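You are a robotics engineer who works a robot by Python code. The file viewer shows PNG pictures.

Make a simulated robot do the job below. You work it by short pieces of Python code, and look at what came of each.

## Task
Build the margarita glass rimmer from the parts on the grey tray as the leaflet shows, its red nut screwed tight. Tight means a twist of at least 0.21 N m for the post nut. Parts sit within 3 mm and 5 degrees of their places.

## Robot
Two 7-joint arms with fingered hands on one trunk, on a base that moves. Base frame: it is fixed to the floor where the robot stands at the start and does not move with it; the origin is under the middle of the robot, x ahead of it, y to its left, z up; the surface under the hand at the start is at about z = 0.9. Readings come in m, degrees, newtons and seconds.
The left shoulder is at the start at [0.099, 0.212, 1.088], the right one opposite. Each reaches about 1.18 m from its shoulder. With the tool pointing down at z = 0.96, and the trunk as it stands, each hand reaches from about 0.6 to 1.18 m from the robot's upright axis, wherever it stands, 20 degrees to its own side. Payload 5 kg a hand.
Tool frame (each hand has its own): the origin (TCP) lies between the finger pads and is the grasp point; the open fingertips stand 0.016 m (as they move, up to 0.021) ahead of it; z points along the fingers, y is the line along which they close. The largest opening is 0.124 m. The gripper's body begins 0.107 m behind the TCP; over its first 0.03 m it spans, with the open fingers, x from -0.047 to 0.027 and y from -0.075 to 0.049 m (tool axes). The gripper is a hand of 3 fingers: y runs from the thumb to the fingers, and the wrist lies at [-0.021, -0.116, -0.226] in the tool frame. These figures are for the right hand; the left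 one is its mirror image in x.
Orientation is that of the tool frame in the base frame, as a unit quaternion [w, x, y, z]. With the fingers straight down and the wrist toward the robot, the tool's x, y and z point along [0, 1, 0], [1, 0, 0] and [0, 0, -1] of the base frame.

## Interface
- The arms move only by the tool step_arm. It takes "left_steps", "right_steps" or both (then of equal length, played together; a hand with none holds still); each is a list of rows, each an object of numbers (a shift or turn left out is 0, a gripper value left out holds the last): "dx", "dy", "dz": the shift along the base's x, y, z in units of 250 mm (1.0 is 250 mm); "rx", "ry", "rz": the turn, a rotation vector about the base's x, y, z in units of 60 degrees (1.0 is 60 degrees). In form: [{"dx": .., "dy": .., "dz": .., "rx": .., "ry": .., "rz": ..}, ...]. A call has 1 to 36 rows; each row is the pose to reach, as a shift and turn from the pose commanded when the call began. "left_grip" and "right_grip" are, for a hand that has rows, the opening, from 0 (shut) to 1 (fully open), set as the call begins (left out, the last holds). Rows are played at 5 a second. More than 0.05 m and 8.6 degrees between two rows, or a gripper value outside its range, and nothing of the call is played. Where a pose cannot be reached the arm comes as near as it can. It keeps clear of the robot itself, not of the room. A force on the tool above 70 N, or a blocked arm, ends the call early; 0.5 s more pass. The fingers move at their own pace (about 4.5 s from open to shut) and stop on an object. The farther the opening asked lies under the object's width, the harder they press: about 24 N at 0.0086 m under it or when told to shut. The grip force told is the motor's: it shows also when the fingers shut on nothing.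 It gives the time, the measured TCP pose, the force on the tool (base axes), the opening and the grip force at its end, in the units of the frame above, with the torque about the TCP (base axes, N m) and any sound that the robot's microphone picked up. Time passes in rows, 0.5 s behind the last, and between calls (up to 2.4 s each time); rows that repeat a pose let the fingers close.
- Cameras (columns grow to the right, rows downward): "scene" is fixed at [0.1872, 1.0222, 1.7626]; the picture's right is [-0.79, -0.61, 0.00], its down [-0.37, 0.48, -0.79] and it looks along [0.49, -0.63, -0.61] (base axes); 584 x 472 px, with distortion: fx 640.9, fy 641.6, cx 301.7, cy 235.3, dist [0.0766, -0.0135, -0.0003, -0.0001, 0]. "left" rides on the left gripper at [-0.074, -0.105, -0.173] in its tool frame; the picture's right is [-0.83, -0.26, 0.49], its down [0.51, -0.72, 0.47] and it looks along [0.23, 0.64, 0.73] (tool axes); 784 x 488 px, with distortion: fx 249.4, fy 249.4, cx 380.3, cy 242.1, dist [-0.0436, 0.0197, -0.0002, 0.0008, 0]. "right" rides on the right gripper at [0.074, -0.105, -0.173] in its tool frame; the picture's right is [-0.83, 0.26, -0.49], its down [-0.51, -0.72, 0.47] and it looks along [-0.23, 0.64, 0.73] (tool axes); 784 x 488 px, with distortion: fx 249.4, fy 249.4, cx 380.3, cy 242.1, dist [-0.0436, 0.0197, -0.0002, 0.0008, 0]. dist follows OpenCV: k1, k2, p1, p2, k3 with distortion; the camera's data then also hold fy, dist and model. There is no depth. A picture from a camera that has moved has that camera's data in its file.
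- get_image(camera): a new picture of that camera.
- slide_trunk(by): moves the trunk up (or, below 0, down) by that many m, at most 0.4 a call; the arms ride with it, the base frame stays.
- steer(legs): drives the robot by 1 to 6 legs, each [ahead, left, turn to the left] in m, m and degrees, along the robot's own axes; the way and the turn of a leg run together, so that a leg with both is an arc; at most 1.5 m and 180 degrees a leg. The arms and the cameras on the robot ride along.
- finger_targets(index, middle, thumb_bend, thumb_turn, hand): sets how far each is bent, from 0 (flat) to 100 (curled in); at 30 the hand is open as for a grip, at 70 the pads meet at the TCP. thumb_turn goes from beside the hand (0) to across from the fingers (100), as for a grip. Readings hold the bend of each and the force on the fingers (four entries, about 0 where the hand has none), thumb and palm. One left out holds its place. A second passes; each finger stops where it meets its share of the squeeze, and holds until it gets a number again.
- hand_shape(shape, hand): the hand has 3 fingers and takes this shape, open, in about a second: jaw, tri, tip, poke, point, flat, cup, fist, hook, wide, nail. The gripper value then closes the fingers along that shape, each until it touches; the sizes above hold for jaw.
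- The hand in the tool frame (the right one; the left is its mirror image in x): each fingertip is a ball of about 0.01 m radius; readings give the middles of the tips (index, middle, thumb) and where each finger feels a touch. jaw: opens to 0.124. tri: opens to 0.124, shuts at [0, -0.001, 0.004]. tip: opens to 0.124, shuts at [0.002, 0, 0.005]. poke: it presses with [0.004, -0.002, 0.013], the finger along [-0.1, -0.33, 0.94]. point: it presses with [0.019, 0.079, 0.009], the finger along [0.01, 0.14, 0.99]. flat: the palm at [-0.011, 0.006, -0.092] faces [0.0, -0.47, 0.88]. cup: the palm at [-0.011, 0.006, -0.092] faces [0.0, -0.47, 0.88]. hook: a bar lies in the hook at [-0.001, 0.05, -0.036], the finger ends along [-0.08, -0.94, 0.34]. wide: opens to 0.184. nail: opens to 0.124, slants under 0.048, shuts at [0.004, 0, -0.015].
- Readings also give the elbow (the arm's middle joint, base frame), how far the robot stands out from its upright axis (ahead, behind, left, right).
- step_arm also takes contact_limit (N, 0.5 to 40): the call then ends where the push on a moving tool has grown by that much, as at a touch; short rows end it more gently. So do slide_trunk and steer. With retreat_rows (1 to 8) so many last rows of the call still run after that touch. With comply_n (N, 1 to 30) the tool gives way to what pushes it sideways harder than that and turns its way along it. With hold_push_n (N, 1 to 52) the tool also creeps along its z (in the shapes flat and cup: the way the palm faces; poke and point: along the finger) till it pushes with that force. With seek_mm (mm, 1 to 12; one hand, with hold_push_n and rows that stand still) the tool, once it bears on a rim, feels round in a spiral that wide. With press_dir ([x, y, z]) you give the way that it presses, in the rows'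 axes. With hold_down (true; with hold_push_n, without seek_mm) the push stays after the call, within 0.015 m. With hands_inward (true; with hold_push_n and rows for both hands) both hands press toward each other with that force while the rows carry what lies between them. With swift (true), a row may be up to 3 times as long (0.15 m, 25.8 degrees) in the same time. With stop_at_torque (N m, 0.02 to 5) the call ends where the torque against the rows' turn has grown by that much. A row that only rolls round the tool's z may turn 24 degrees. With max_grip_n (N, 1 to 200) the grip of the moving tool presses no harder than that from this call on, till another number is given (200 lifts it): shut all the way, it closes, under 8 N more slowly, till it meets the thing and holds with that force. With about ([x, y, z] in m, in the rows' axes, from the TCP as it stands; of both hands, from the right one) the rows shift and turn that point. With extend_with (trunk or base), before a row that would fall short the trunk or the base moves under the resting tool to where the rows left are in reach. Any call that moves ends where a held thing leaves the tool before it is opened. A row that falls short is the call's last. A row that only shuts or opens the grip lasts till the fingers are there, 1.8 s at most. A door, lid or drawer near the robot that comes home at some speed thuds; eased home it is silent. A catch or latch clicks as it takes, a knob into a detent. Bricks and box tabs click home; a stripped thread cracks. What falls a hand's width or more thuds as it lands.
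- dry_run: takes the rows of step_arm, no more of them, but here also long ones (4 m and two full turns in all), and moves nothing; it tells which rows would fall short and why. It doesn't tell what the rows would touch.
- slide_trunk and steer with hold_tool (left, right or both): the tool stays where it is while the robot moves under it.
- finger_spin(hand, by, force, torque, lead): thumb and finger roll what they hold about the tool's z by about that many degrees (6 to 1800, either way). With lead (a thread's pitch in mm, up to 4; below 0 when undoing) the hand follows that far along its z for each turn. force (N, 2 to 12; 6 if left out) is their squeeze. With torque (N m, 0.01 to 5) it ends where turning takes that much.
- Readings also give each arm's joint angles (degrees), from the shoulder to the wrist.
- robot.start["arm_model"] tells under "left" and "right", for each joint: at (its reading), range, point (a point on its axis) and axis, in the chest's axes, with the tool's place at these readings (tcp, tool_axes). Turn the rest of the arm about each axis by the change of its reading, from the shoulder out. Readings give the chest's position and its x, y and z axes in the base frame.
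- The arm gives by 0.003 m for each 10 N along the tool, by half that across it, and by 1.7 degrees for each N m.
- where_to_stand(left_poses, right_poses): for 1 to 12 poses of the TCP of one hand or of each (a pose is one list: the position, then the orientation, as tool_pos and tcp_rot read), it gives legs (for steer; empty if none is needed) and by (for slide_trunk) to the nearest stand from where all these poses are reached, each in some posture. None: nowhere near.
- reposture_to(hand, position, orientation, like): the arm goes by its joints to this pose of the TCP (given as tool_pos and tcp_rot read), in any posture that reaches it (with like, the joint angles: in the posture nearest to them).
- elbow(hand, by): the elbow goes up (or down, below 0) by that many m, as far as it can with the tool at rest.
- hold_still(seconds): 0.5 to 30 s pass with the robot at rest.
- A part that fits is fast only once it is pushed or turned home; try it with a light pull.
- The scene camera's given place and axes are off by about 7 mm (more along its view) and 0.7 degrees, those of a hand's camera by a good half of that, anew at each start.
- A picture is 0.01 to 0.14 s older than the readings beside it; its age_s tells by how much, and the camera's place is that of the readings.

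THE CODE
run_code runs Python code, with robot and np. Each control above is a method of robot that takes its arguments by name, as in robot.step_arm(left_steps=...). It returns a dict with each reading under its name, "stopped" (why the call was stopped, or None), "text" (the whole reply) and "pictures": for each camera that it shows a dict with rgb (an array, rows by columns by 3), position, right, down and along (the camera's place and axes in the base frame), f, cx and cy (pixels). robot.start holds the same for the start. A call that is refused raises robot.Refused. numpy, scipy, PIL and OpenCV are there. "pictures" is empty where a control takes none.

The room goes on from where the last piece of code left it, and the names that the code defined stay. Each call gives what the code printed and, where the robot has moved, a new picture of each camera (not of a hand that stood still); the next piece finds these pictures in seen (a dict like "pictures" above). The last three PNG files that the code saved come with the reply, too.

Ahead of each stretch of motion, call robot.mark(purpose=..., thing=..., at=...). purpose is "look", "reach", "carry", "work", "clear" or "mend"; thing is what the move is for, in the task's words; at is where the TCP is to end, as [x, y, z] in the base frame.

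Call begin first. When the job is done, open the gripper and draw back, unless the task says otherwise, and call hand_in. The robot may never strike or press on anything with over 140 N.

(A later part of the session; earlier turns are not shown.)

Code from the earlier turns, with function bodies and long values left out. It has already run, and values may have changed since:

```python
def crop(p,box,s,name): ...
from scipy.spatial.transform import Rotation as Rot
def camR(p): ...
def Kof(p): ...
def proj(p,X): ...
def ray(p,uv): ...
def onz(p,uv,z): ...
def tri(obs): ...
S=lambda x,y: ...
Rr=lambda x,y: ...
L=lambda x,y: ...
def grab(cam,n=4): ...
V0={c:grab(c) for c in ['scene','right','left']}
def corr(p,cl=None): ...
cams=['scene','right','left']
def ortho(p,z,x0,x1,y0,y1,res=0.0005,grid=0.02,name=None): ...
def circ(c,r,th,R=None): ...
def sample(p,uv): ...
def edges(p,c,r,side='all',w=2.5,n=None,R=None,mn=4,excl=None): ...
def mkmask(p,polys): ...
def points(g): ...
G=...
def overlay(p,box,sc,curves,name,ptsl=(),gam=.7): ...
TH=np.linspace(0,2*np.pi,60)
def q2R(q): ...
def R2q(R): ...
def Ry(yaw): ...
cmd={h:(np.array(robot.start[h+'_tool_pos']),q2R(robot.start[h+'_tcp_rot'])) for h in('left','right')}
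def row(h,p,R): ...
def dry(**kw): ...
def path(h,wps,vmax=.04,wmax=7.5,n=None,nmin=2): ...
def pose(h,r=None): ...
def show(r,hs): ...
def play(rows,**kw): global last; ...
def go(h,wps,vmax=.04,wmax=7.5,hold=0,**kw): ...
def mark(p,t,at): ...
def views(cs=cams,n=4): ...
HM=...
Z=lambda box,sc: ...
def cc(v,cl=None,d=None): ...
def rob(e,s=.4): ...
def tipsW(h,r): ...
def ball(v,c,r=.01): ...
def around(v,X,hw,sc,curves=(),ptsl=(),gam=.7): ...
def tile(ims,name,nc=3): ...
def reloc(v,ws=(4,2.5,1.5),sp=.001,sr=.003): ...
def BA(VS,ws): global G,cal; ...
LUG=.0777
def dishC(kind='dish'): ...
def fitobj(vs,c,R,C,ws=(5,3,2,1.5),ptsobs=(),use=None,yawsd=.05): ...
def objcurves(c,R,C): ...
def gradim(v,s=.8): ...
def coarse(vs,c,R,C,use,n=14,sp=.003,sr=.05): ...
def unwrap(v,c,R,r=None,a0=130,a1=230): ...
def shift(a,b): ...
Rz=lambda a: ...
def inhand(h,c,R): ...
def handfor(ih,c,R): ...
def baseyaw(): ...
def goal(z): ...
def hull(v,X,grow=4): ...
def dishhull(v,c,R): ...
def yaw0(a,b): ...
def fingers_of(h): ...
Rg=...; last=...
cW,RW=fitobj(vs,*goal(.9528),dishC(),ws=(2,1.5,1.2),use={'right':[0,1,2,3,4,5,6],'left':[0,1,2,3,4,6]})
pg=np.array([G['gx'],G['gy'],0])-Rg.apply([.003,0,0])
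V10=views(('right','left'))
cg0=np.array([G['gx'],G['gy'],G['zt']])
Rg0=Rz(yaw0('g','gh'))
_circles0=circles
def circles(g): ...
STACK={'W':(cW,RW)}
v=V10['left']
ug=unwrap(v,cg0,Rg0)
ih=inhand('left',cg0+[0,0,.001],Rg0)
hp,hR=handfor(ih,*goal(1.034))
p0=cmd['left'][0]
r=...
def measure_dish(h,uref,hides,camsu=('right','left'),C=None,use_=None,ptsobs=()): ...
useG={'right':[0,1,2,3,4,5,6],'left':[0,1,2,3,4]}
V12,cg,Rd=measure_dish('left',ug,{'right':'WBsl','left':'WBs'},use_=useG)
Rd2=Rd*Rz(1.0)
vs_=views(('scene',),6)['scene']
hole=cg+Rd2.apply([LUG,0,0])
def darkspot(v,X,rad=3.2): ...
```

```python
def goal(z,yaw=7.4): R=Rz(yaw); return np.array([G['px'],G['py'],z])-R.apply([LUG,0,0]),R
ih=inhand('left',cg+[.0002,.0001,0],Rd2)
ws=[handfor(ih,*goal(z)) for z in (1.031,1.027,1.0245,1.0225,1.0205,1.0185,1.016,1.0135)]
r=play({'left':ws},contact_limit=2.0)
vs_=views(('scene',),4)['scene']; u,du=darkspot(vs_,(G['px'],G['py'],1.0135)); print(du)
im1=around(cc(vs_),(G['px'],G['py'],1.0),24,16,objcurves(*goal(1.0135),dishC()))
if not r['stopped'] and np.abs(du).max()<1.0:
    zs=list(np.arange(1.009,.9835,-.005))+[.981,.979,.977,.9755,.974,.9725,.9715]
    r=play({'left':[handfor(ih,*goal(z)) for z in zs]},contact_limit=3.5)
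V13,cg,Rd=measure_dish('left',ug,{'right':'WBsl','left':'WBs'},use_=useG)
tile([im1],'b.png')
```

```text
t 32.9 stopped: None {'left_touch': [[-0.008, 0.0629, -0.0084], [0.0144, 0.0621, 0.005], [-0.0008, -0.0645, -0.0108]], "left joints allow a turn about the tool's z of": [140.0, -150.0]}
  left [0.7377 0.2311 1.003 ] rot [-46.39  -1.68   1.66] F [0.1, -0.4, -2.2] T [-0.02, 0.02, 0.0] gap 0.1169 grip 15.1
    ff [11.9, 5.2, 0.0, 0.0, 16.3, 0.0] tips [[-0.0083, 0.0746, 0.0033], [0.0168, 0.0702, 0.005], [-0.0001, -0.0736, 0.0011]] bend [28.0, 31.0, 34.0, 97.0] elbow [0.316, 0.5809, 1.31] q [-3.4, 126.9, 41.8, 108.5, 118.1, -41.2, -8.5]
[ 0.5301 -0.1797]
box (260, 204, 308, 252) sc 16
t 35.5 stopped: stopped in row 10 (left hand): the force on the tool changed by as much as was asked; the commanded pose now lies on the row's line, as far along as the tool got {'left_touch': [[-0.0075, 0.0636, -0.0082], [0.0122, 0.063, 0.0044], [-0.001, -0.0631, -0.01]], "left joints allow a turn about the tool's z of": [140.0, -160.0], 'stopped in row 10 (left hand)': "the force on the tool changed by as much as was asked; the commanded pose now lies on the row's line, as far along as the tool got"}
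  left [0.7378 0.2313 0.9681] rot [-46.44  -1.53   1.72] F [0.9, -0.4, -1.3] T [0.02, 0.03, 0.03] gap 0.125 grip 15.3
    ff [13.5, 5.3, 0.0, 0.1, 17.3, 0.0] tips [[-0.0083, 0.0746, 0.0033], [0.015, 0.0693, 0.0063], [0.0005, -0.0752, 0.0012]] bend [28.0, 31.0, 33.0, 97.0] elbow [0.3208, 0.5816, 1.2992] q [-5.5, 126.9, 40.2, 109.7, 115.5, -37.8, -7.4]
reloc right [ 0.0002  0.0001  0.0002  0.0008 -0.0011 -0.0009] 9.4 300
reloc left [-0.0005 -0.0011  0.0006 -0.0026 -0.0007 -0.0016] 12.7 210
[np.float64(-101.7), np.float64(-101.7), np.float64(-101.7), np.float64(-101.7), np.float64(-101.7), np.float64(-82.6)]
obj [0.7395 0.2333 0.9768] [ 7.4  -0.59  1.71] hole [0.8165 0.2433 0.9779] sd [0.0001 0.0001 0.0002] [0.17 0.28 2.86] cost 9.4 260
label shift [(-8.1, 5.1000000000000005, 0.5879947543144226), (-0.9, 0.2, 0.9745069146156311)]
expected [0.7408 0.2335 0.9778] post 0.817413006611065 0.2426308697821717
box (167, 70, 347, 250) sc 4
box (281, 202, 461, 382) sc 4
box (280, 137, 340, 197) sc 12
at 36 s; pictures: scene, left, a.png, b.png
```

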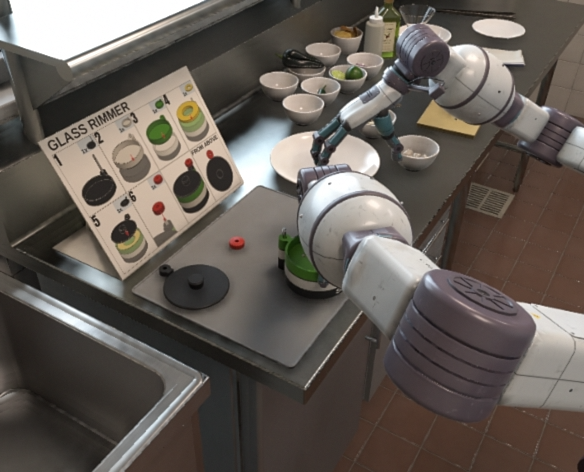

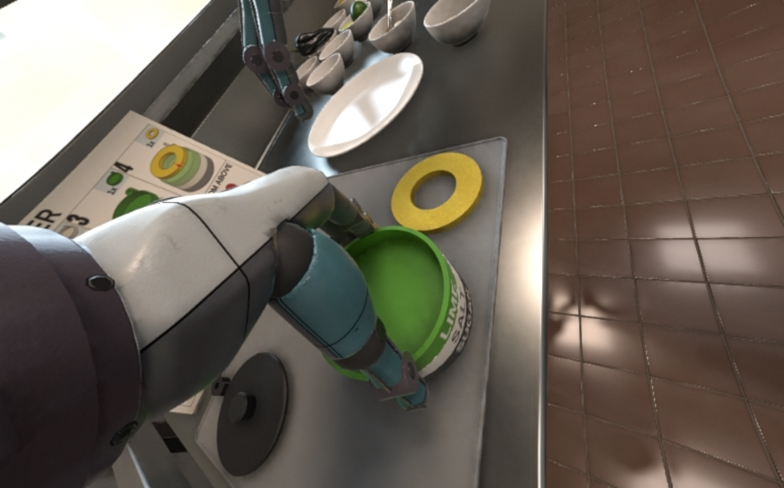

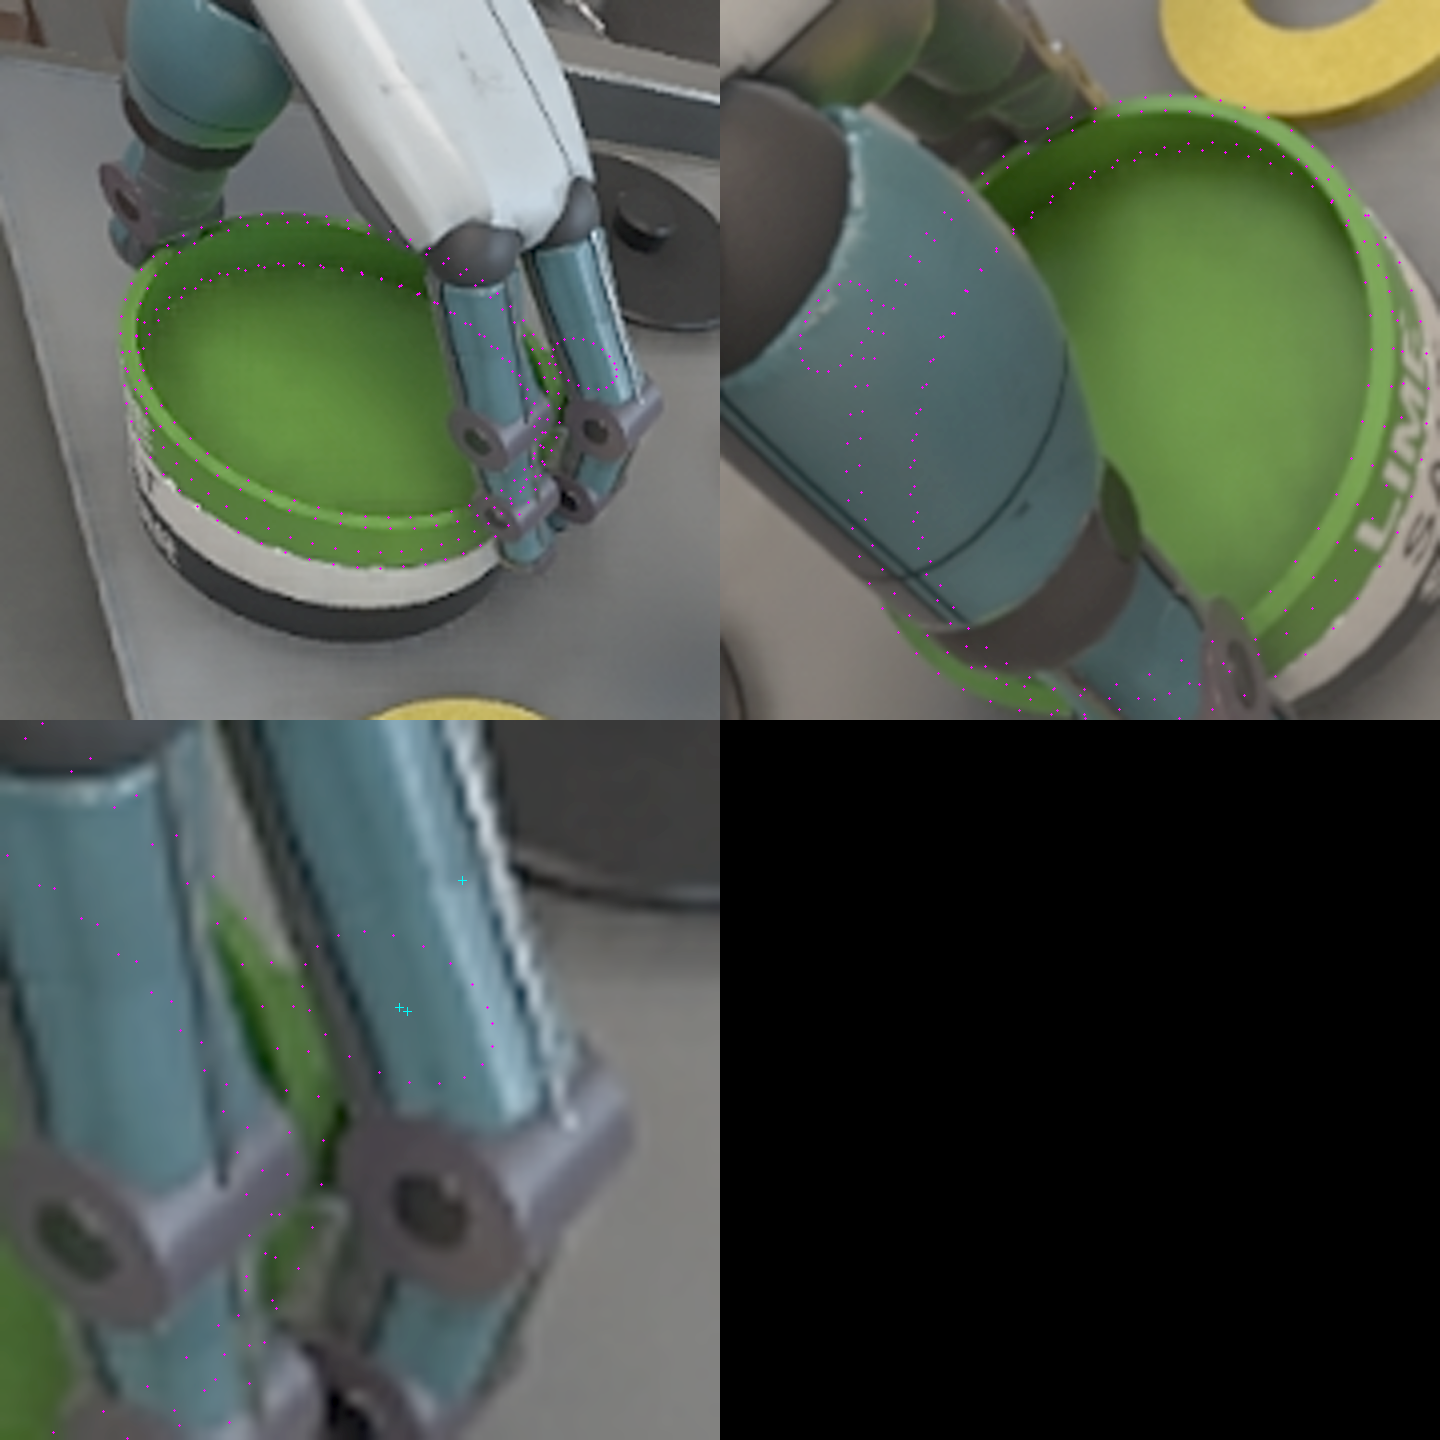

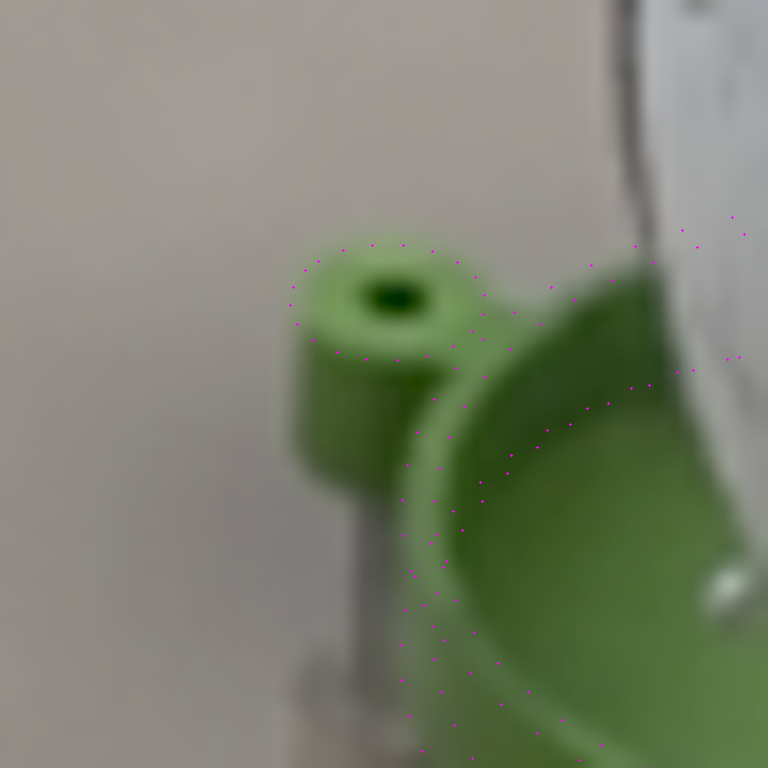

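```python
ih=inhand('left',cg,Rd*Rz(-.5))
r=play({'left':path('left',[handfor(ih,*goal(.9745))],n=3)},contact_limit=5)
pL=np.array([.86,.43,1.03]); mark('clear','green LIME dish',pL)
r=play({'left':[cmd['left']]},left_grip=.79)
V14,cg,Rd=measure_dish('left',ug,{'right':'WBsl','left':'WBs'},use_=useG)
```

```text
t 36.5 stopped: None {'left_touch': [[-0.0081, 0.0632, -0.0086], [0.0124, 0.0628, 0.0048], [-0.0016, -0.0631, -0.0101]], "left joints allow a turn about the tool's z of": [150.0, -160.0]}
  left [0.7373 0.2302 0.9676] rot [-46.06  -1.28  -0.1 ] F [0.5, 0.4, -0.9] T [-0.01, 0.04, 0.01] gap 0.125 grip 15.2
    ff [13.3, 5.2, 0.0, 0.0, 17.5, 0.0] tips [[-0.0083, 0.0746, 0.0033], [0.015, 0.0693, 0.0063], [0.0005, -0.0752, 0.0012]] bend [28.0, 31.0, 33.0, 97.0] elbow [0.3207, 0.5858, 1.291] q [-6.2, 126.1, 40.8, 109.5, 116.7, -37.4, -8.0]
t 38.2 stopped: None {'left_mean force': [0.05, -0.1, -0.12], 'right_mean force': [0.44, -0.03, -0.01], "left joints allow a turn about the tool's z of": [150.0, -160.0]}
  left [0.7375 0.2297 0.9673] rot [-46.06  -1.28  -0.1 ] F [-0.6, -0.1, -0.1] T [-0.03, 0.0, -0.01] gap 0.1464 grip 0.0
    ff [0.1, 0.0, 0.1, 0.0, 0.0, 0.1] tips [[-0.0081, 0.0821, -0.0018], [0.0161, 0.0815, -0.0022], [-0.001, -0.0841, -0.0034]] bend [26.0, 26.0, 2.0, 100.0] elbow [0.3187, 0.5842, 1.2918] q [-6.3, 126.1, 40.9, 109.5, 116.7, -37.3, -8.0]
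reloc right [ 0.0001  0.0001  0.0002  0.0008 -0.0012 -0.0007] 10.4 292
reloc left [-0.     -0.     -0.0003 -0.0007 -0.0011 -0.0011] 9.7 204
[np.float64(-117.5), np.float64(-117.5), np.float64(-117.5), np.float64(-117.5), np.float64(-117.2), np.float64(-92.8)]
obj [0.7392 0.2333 0.9752] [ 7.41 -0.01  0.01] hole [0.8162 0.2433 0.9752] sd [0.0001 0.0001 0.0002] [0.14 0.23 2.86] cost 9.0 298
label shift [(-2.6, 1.3, 0.5447808504104614), (-0.30000000000000004, 0.2, 0.983816385269165)]
expected [0.7404 0.2326 0.9745] post 0.817413006611065 0.2426308697821717
box (167, 71, 347, 251) sc 4
box (281, 204, 461, 384) sc 4
box (279, 139, 339, 199) sc 12
at 38 s; pictures: scene, left, a.png
```

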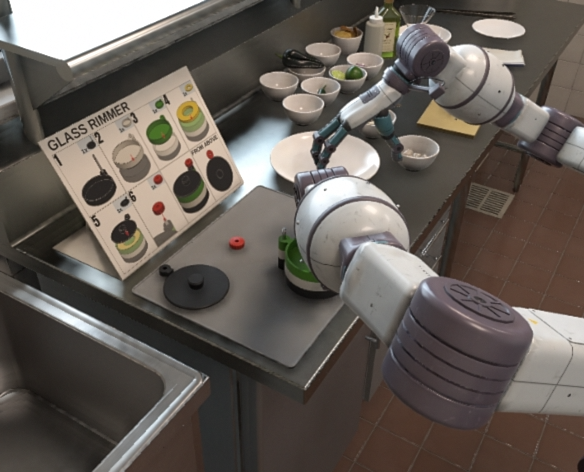

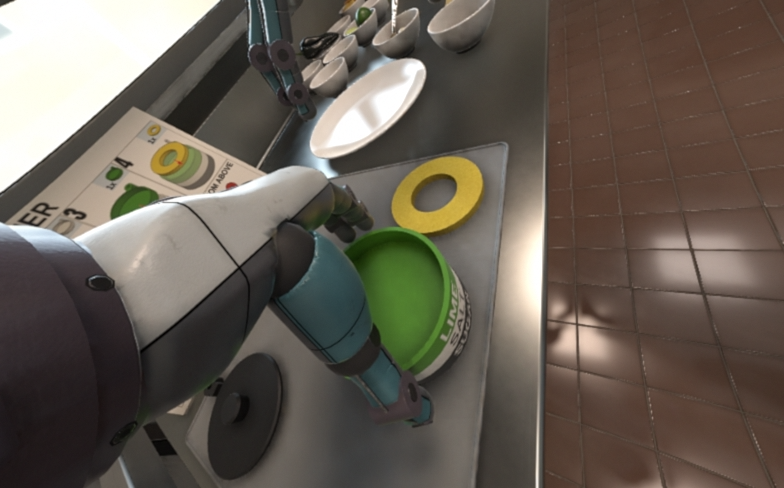

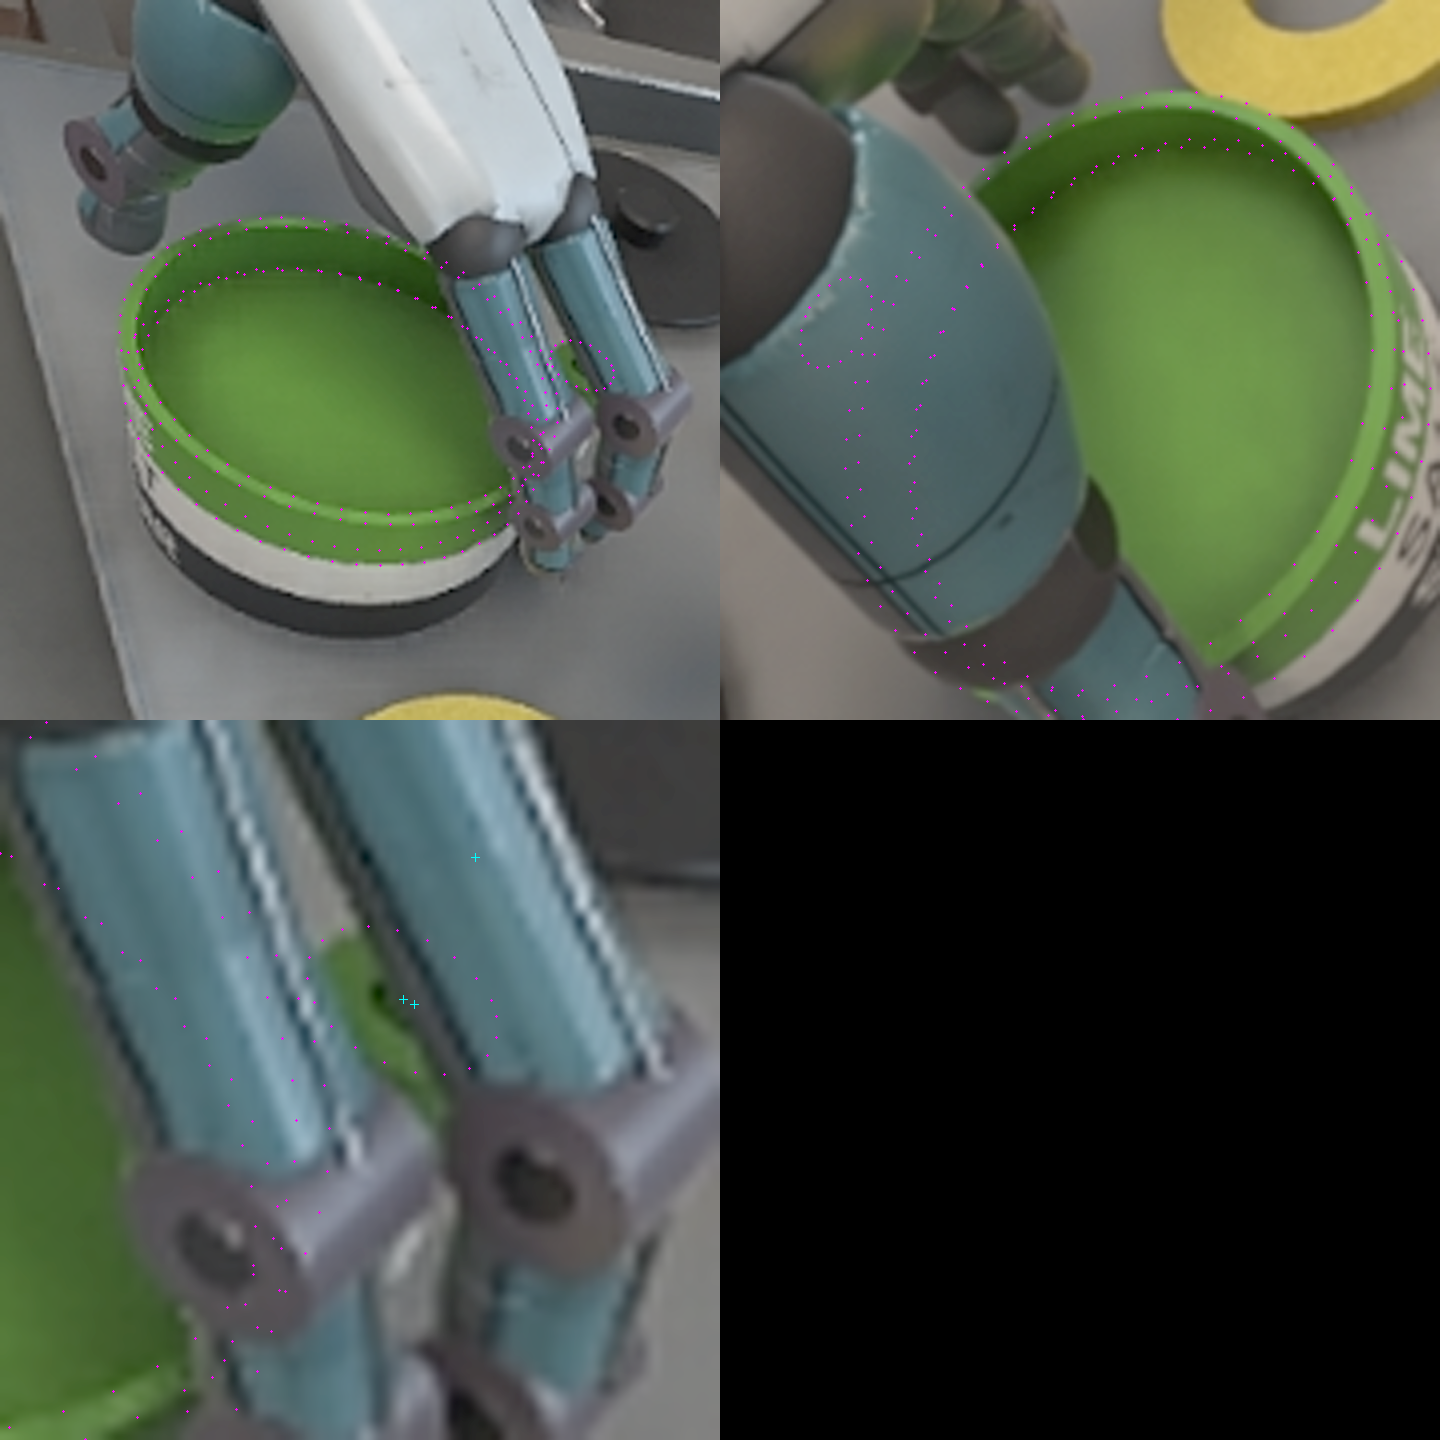

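```python
cG,RG=cg,Rd
Rs=Ry(60); ps=np.array([G['sx'],G['sy'],0])-Rs.apply([-.003,.002,0])
Rl=Ry(-45); pl=np.array([G['lx'],G['ly'],0])-Rl.apply([.003,0,0])
p0,R_=cmd['left']
a=path('right',[(ps+[0,0,.945],Rs)],n=22)
mark('clear','green LIME dish',p0+[0,0,.07])
b=path('left',[(p0+[0,0,.07],Rl)],n=5)
r=play({'left':b,'right':a[:5]},right_grip=0.0,max_grip_n=8)
mark('reach','yellow sponge ring',ps+[0,0,.92])
b=path('left',[(np.r_[(p0*.4+pl*.6)[:2],1.035],Rl),(pl+[0,0,.97],Rl)],n=17)
r=play({'left':b,'right':a[5:]},left_grip=.25)
V15=views()
```

```text
t 39.7 stopped: None {"left joints allow a turn about the tool's z of": [130.0, -140.0], "right joints allow a turn about the tool's z of": [190.0, -150.0]}
  left [0.7376 0.2302 1.0361] rot [-44.82  -0.19  -0.17] F [-0.1, -0.1, -0.6] T [0.02, 0.01, 0.0] gap 0.1458 grip 0.0
    ff [0.0, 0.1, 0.0, 0.1, 0.1, 0.0] tips [[-0.0081, 0.0821, -0.0018], [0.0161, 0.0815, -0.0022], [0.0003, -0.0828, -0.004]] bend [26.0, 26.0, 1.0, 100.0] elbow [0.3106, 0.5794, 1.3103] q [-2.5, 126.7, 43.9, 106.5, 121.6, -44.5, -8.0]
  right [0.7919 0.0324 1.0334] rot [52.55 -0.11 -0.04] F [-0.5, -0.4, -0.4] T [-0.02, 0.01, -0.01] gap 0.1106 grip 0.0
    ff [0.0, 0.0, 0.1, 0.0, 0.0, 0.1] tips [[0.0087, 0.0629, 0.0047], [-0.0144, 0.0627, 0.0049], [-0.0012, -0.0701, 0.0035]] bend [36.0, 36.0, 31.0, 97.0] elbow [0.5401, -0.3886, 1.0226] q [114.7, 25.3, -52.1, 95.0, 74.2, -86.9, 9.1]
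t 43.8 stopped: None {"left joints allow a turn about the tool's z of": [60.0, -150.0], "right joints allow a turn about the tool's z of": [190.0, -170.0]}
  left [0.9007 0.4032 0.9701] rot [-44.97  -0.34  -0.23] F [-0.3, -0.3, 0.7] T [-0.02, -0.01, 0.0] gap 0.0455 grip 0.1
    ff [0.1, 0.0, 0.1, 0.0, 0.0, 0.1] tips [[-0.0091, 0.0322, 0.0061], [0.0149, 0.0327, 0.0059], [0.0006, -0.034, 0.0041]] bend [55.0, 55.0, 55.0, 100.0] elbow [0.395, 0.5628, 1.2276] q [-25.1, 129.5, 53.4, 69.7, 135.5, -53.9, -41.6]
  right [0.7554 0.0819 0.9402] rot [60.09 -0.22 -0.06] F [0.8, -0.4, -0.8] T [0.02, 0.01, -0.01] gap 0.0 grip 2.5
    ff [0.1, 0.0, 0.1, 0.1, 0.1, 0.0] tips [[0.0083, 0.006, 0.0056], [-0.0163, 0.006, 0.0046], [0.0003, -0.009, 0.0044]] bend [70.0, 71.0, 70.0, 100.0] elbow [0.5311, -0.3785, 0.9658] q [107.6, 23.9, -55.6, 99.8, 71.5, -81.4, 6.4]
at 44 s; pictures: scene, right, left
```

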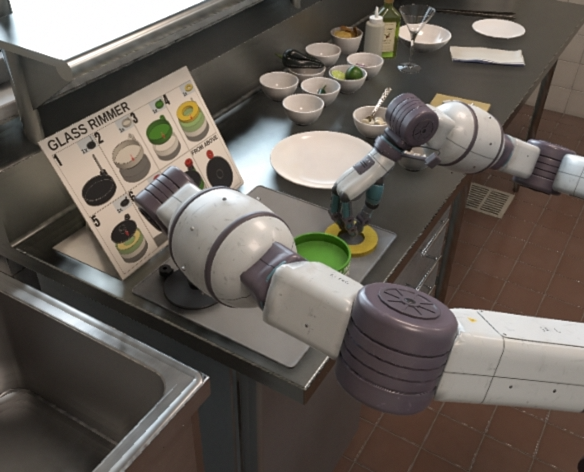

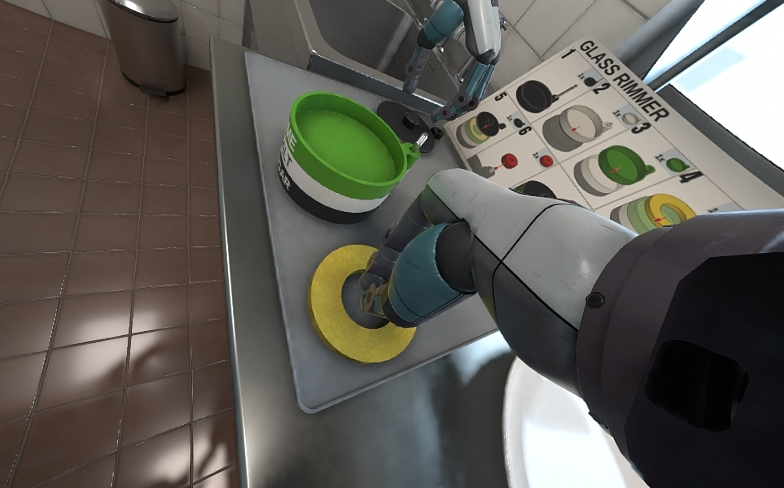

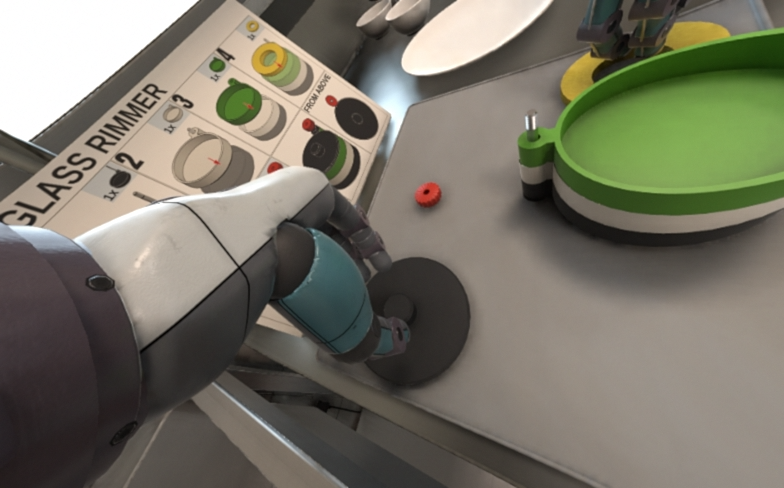

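```python
print(last['text'][last['text'].find('trunk'):]); print(cmd['right'][0])
V15=views()
def tcp_from(v,h):
    q=corr(v,{v['cam']:v.get('d',np.zeros(6))}); return q['position']-cmd[h][1].apply([.0742 if h=='right' else -.0742,-.105,-.1727])
v=V15['right']; print('reading cam',tcp_from(v,'right'))
mkmask(v,HM['right'][:0]+[[(355,325),(355,270),(385,235),(430,165),(784,205),(784,488),(600,488),(420,340)]]); v.update(objs='s',pts={}); reloc(v); print('seen',tcp_from(v,'right'))
T1=tipsW('right',last); vl=cc(V15['left']); vs_=cc(V15['scene']); TL=tipsW('left',last)
sp=[circ((G['sx'],G['sy'],G['sz']),r_,TH) for r_ in(G['sr'],G['sR'])]
tile([around(cc(v),T1[0],60,6,sp,T1),around(vl,T1[0],60,6,sp,T1),around(vs_,T1[0]+[0,0,.02],36,10,sp,T1),around(cc(v),TL[0]+[0,.02,0],60,6,[],TL)],'a.png',2)
```

```text
trunk travel left (down, up): [-0.276, 0.287]
robot x, y, heading: [-0.0012, -0.0033, -0.1]
stands out: [0.976, 0.297, 0.653, 0.468]
chest position: [0.0827, -0.0, 1.0995]
chest axes: [[0.8085, 0.0, -0.5885], [0.0, 1.0, 0.0], [0.5885, 0.0, 0.8085]]
[0.757  0.0832 0.945 ]
reading cam [0.7551 0.0816 0.9405]
reloc right [-0.0005 -0.0001  0.      0.      0.0009 -0.0001] 1.8 105
seen [0.7547 0.0818 0.9403]
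box (310, 222, 430, 342) sc 6
box (588, 0, 708, 120) sc 6
box (317, 188, 389, 260) sc 10
box (373, 48, 493, 168) sc 6
at 44 s; pictures: a.png
```

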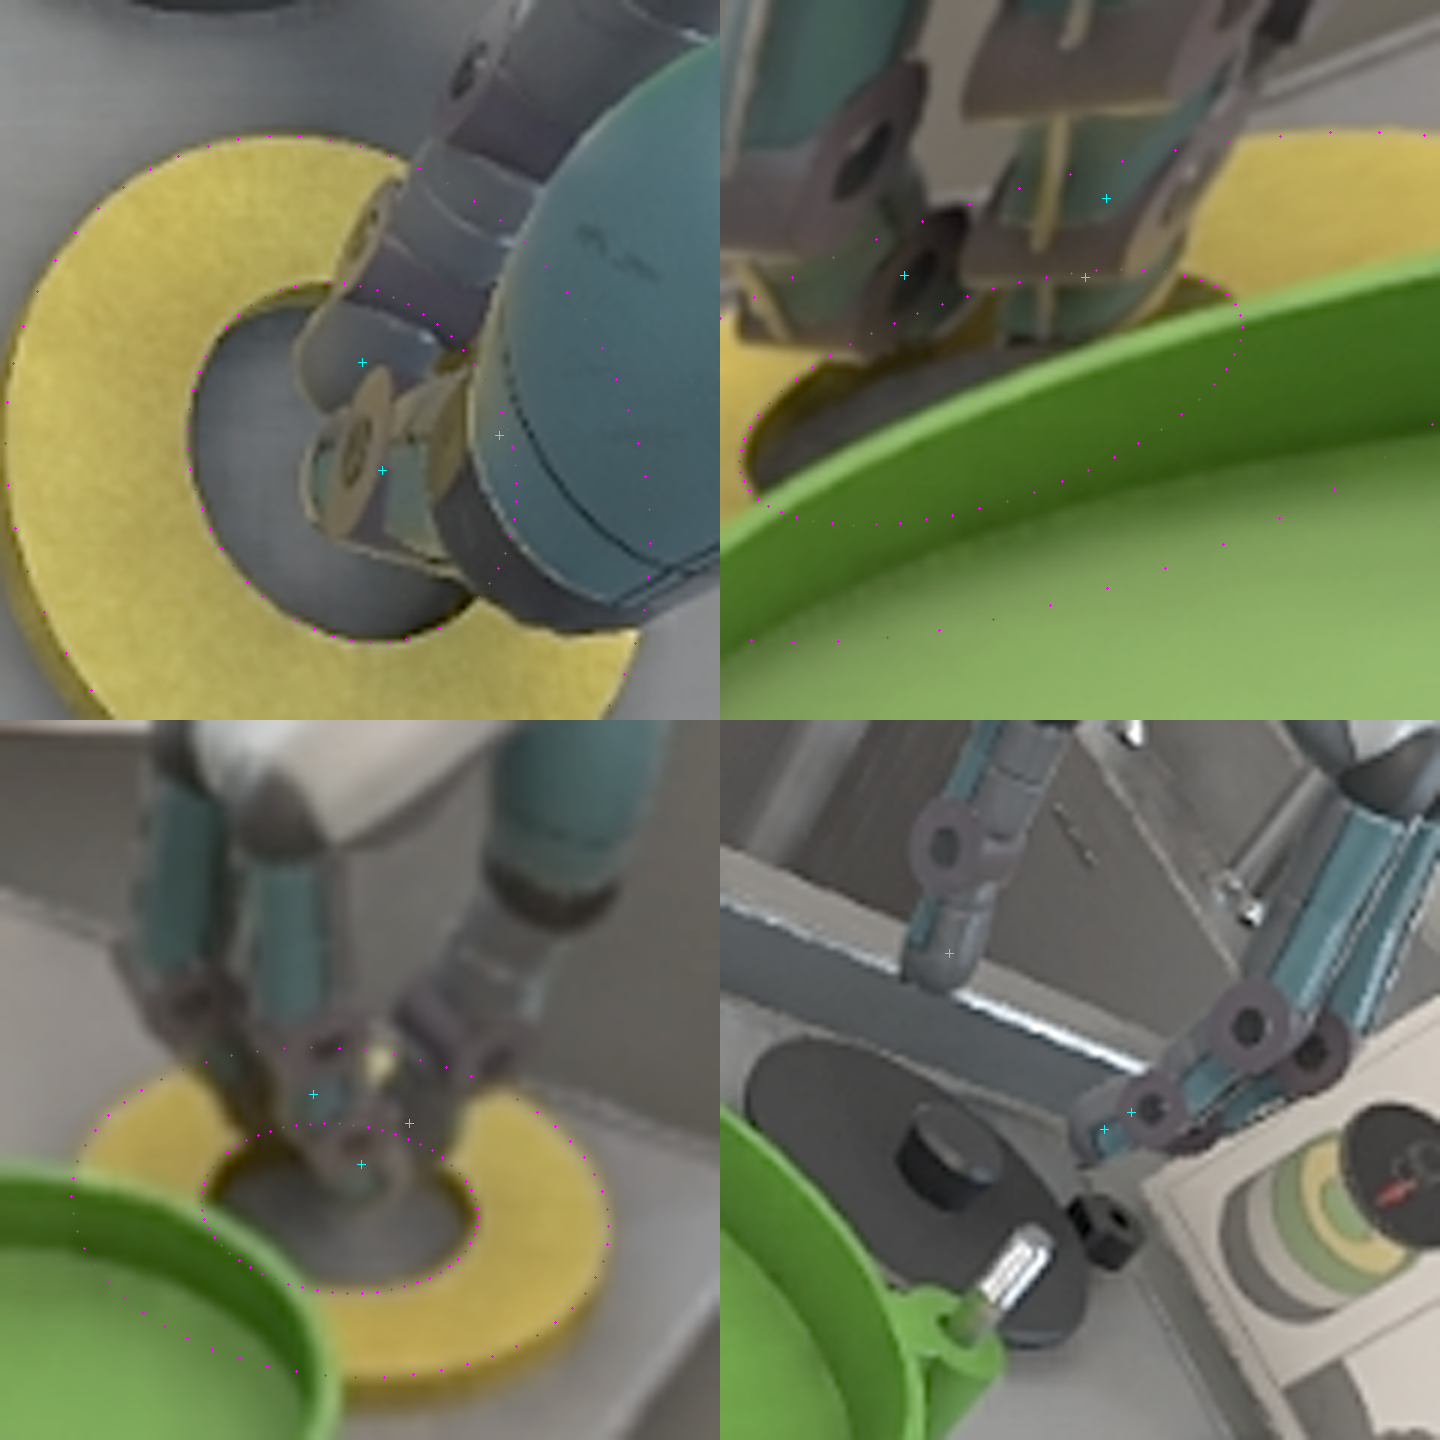

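```python
cmd['right']=(np.array([.7553,.0819,.9408]),cmd['right'][1])
def onplane(v,uv,h,x):
    p,R=cmd[h]; q=cc(v); o=R.inv().apply(q['position']-p); d=R.inv().apply(ray(q,uv)[0]); return o+d*(x-o[0])/d[0]
z=Z((373,48),6)
print('L index DIP',onplane(v,z(435,388),'left',-.018),'PIP',onplane(v,z(528,305),'left',-.02),'nail',onplane(v,z(365,445),'left',-.014),'thumb IP',onplane(v,z(225,125),'left',-.01),'nail',onplane(v,z(185,258),'left',-.006))
z=Z((310,222),6)
print('R index DIP',onplane(v,z(372,222),'right',.018),'PIP',onplane(v,z(468,65),'right',.02),'thumb IP',onplane(v,z(357,452),'right',.011))
```

```text
L index DIP [-0.018   0.0407 -0.0103] PIP [-0.02    0.046  -0.0404] nail [-0.014   0.035   0.0146] thumb IP [-0.01   -0.0477 -0.0182] nail [-0.006 -0.039  0.015]
R index DIP [ 0.018   0.0213 -0.005 ] PIP [ 0.02    0.0366 -0.0289] thumb IP [ 0.011  -0.018  -0.0125]
at 44 s; pictures: none, as the robot has not moved
```

```python
ps=np.array([G['sx'],G['sy'],0])-Rs.apply([-.003,.041,0])
mark('reach','yellow sponge ring',ps+[0,0,.92])
r=play({'right':path('right',[(ps+[0,0,.936],Rs)],n=7)},right_grip=.25)
r=play({'right':[(ps+[0,0,z],Rs) for z in(.932,.928,.925,.923,.9215,.92,.9185,.917)]},contact_limit=2.0)
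V16=views(); T1=tipsW('right',last); print(T1,np.linalg.norm(T1[:,:2]-[G['sx'],G['sy']],axis=1))
tile([around(cc(V16['right']),T1[0],70,5,sp,T1),around(cc(V16['scene']),T1[0]+[0,0,.02],36,10,sp,T1)],'a.png',2)
```

```text
t 45.8 stopped: None {"right joints allow a turn about the tool's z of": [190.0, -170.0]}
  right [0.7375 0.0489 0.938 ] rot [60.09 -0.22 -0.06] F [0.4, -0.3, -0.8] T [-0.01, -0.01, 0.0] gap 0.0452 grip 0.1
    ff [0.0, 0.1, 0.0, 0.0, 0.0, 0.0] tips [[0.0078, 0.0328, 0.0054], [-0.0161, 0.0316, 0.0052], [-0.001, -0.0342, 0.0036]] bend [55.0, 55.0, 57.0, 100.0] elbow [0.5181, -0.4124, 0.9554] q [105.9, 27.9, -54.2, 104.3, 72.6, -81.9, 6.5]
t 48.0 stopped: stopped in row 8 (right hand): the force on the tool changed by as much as was asked; the commanded pose now lies on the row's line, as far along as the tool got {'right_touch': [[0.0134, 0.0341, 0.0161], None, None], "right joints allow a turn about the tool's z of": [190.0, -170.0], 'stopped in row 8 (right hand)': "the force on the tool changed by as much as was asked; the commanded pose now lies on the row's line, as far along as the tool got"}
  right [0.7379 0.049  0.9203] rot [60.09 -0.22 -0.06] F [0.8, -0.5, 0.8] T [0.01, 0.01, 0.02] gap 0.0451 grip 0.1
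    ff [0.3, 0.0, 0.1, 0.0, 0.0, 0.1] tips [[0.0078, 0.0328, 0.0054], [-0.0161, 0.0316, 0.0052], [-0.001, -0.0342, 0.0036]] bend [55.0, 55.0, 57.0, 100.0] elbow [0.5126, -0.411, 0.951] q [104.5, 28.1, -54.6, 104.4, 71.6, -80.9, 6.1]
[[0.7475 0.0813 0.9149]
 [0.7676 0.0684 0.9152]
 [0.7217 0.0189 0.9167]] [0.0132 0.0167 0.0754]
box (309, 191, 449, 331) sc 5
box (321, 194, 393, 266) sc 10
at 48 s; pictures: scene, right, a.png
```

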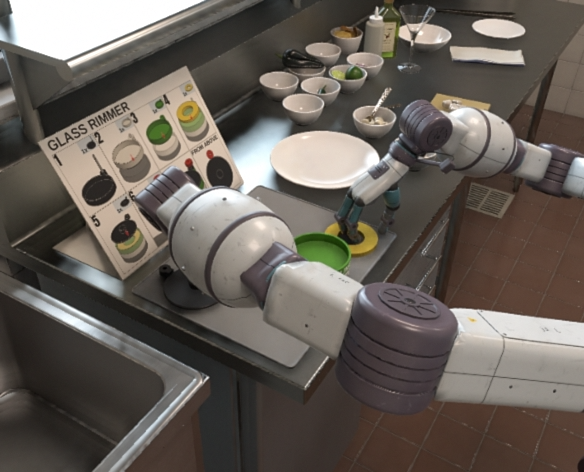

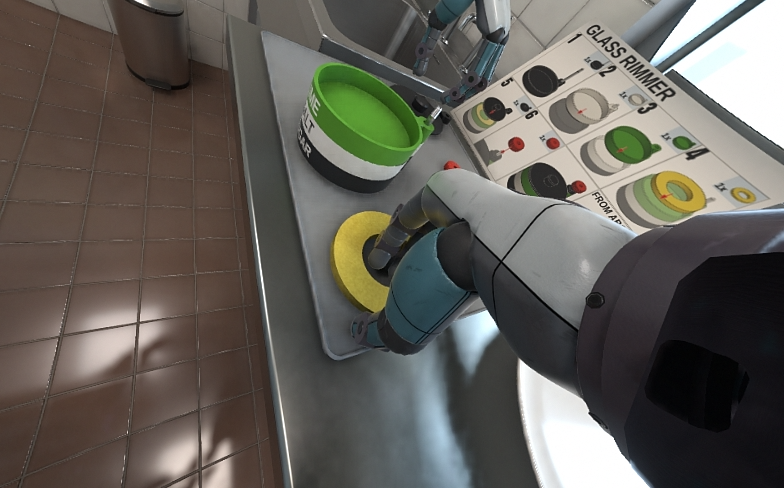

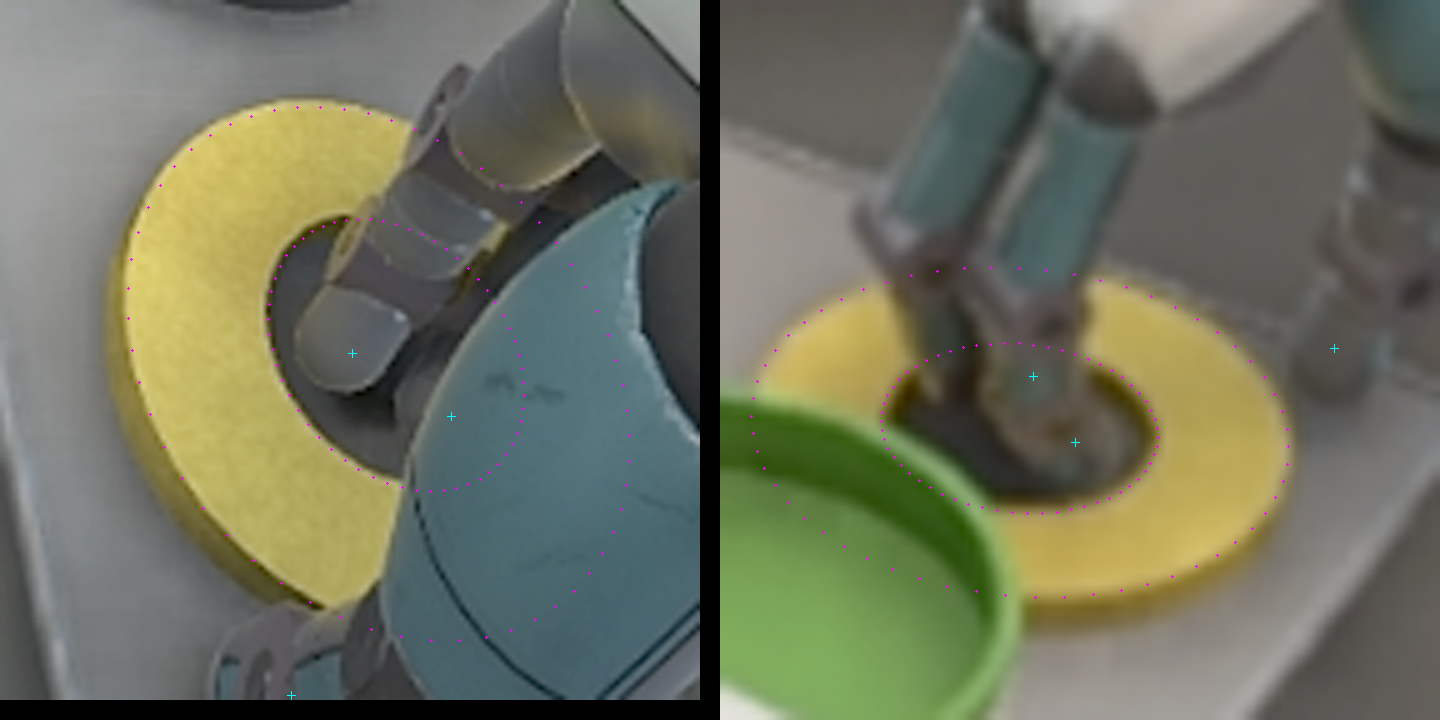

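```python
p0,R_=cmd['right']; ax=R_.apply([1,0,0])
dR=Rot.from_rotvec(ax*np.radians(-1.3)); piv=p0+R_.apply([0,.027,.015]); p1=piv+dR.apply(p0-piv); R1=dR*R_
print('thumb dz',(p1+R1.apply([0,-.028,.015]))[2]-(p0+R_.apply([0,-.028,.015]))[2])
r=play({'right':path('right',[(p1,R1)],n=4)+[(p1,R1)]*7},right_grip=0.05,max_grip_n=5)
if r['right_finger forces'][4]>1.5 and r['right_finger_gap']>.02:
    mark('carry','yellow sponge ring',[cG[0]-.02,cG[1]-.036,.99])
    r=go('right',[(p1+[0,0,.02],R1)],vmax=.008)
V17=views(); T1=tipsW('right',last)
tile([around(cc(V17['right']),T1[0],70,5,sp,T1),around(cc(V17['scene']),T1[0]+[0,0,.02],36,10,sp,T1)],'a.png',2)
```

```text
thumb dz -0.0012477787477921387
t 50.3 stopped: None {'left_mean force': [0.1, 0.01, 0.01], 'right_mean force': [-0.99, -0.42, 2.98], 'right_touch': [[0.0124, 0.0153, 0.0055], [-0.02, 0.0136, 0.0064], [0.0022, -0.0196, 0.0093]], "right joints allow a turn about the tool's z of": [190.0, -170.0]}
  right [0.738  0.0496 0.921 ] rot [60.46 -0.6   0.91] F [-1.8, -0.5, 2.9] T [-0.09, 0.06, 0.0] gap 0.0248 grip 5.0
    ff [3.1, 1.7, 0.0, 0.1, 7.2, 0.1] tips [[0.0091, 0.0215, 0.0048], [-0.0157, 0.0215, 0.0051], [-0.0004, -0.0245, 0.0035]] bend [62.0, 63.0, 62.0, 100.0] elbow [0.5097, -0.4123, 0.9453] q [104.0, 28.4, -54.2, 104.8, 71.8, -80.1, 5.6]
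t 51.6 stopped: None {'right_touch': [[0.0124, 0.0148, 0.0061], [-0.0188, 0.0155, 0.006], [0.0012, -0.0153, 0.0061]], "right joints allow a turn about the tool's z of": [190.0, -170.0]}
  right [0.7374 0.0505 0.939 ] rot [60.46 -0.74  0.99] F [-0.5, 0.0, -0.1] T [0.01, 0.03, 0.0] gap 0.025 grip 5.6
    ff [3.2, 1.9, 0.0, 0.1, 5.0, 0.0] tips [[0.0091, 0.0215, 0.0048], [-0.0157, 0.0215, 0.0051], [-0.0004, -0.0245, 0.0035]] bend [62.0, 63.0, 62.0, 100.0] elbow [0.5132, -0.4092, 0.9527] q [105.3, 28.1, -53.4, 104.6, 72.7, -81.2, 5.9]
box (304, 197, 444, 337) sc 5
box (326, 187, 398, 259) sc 10
at 52 s; pictures: scene, right, a.png
```

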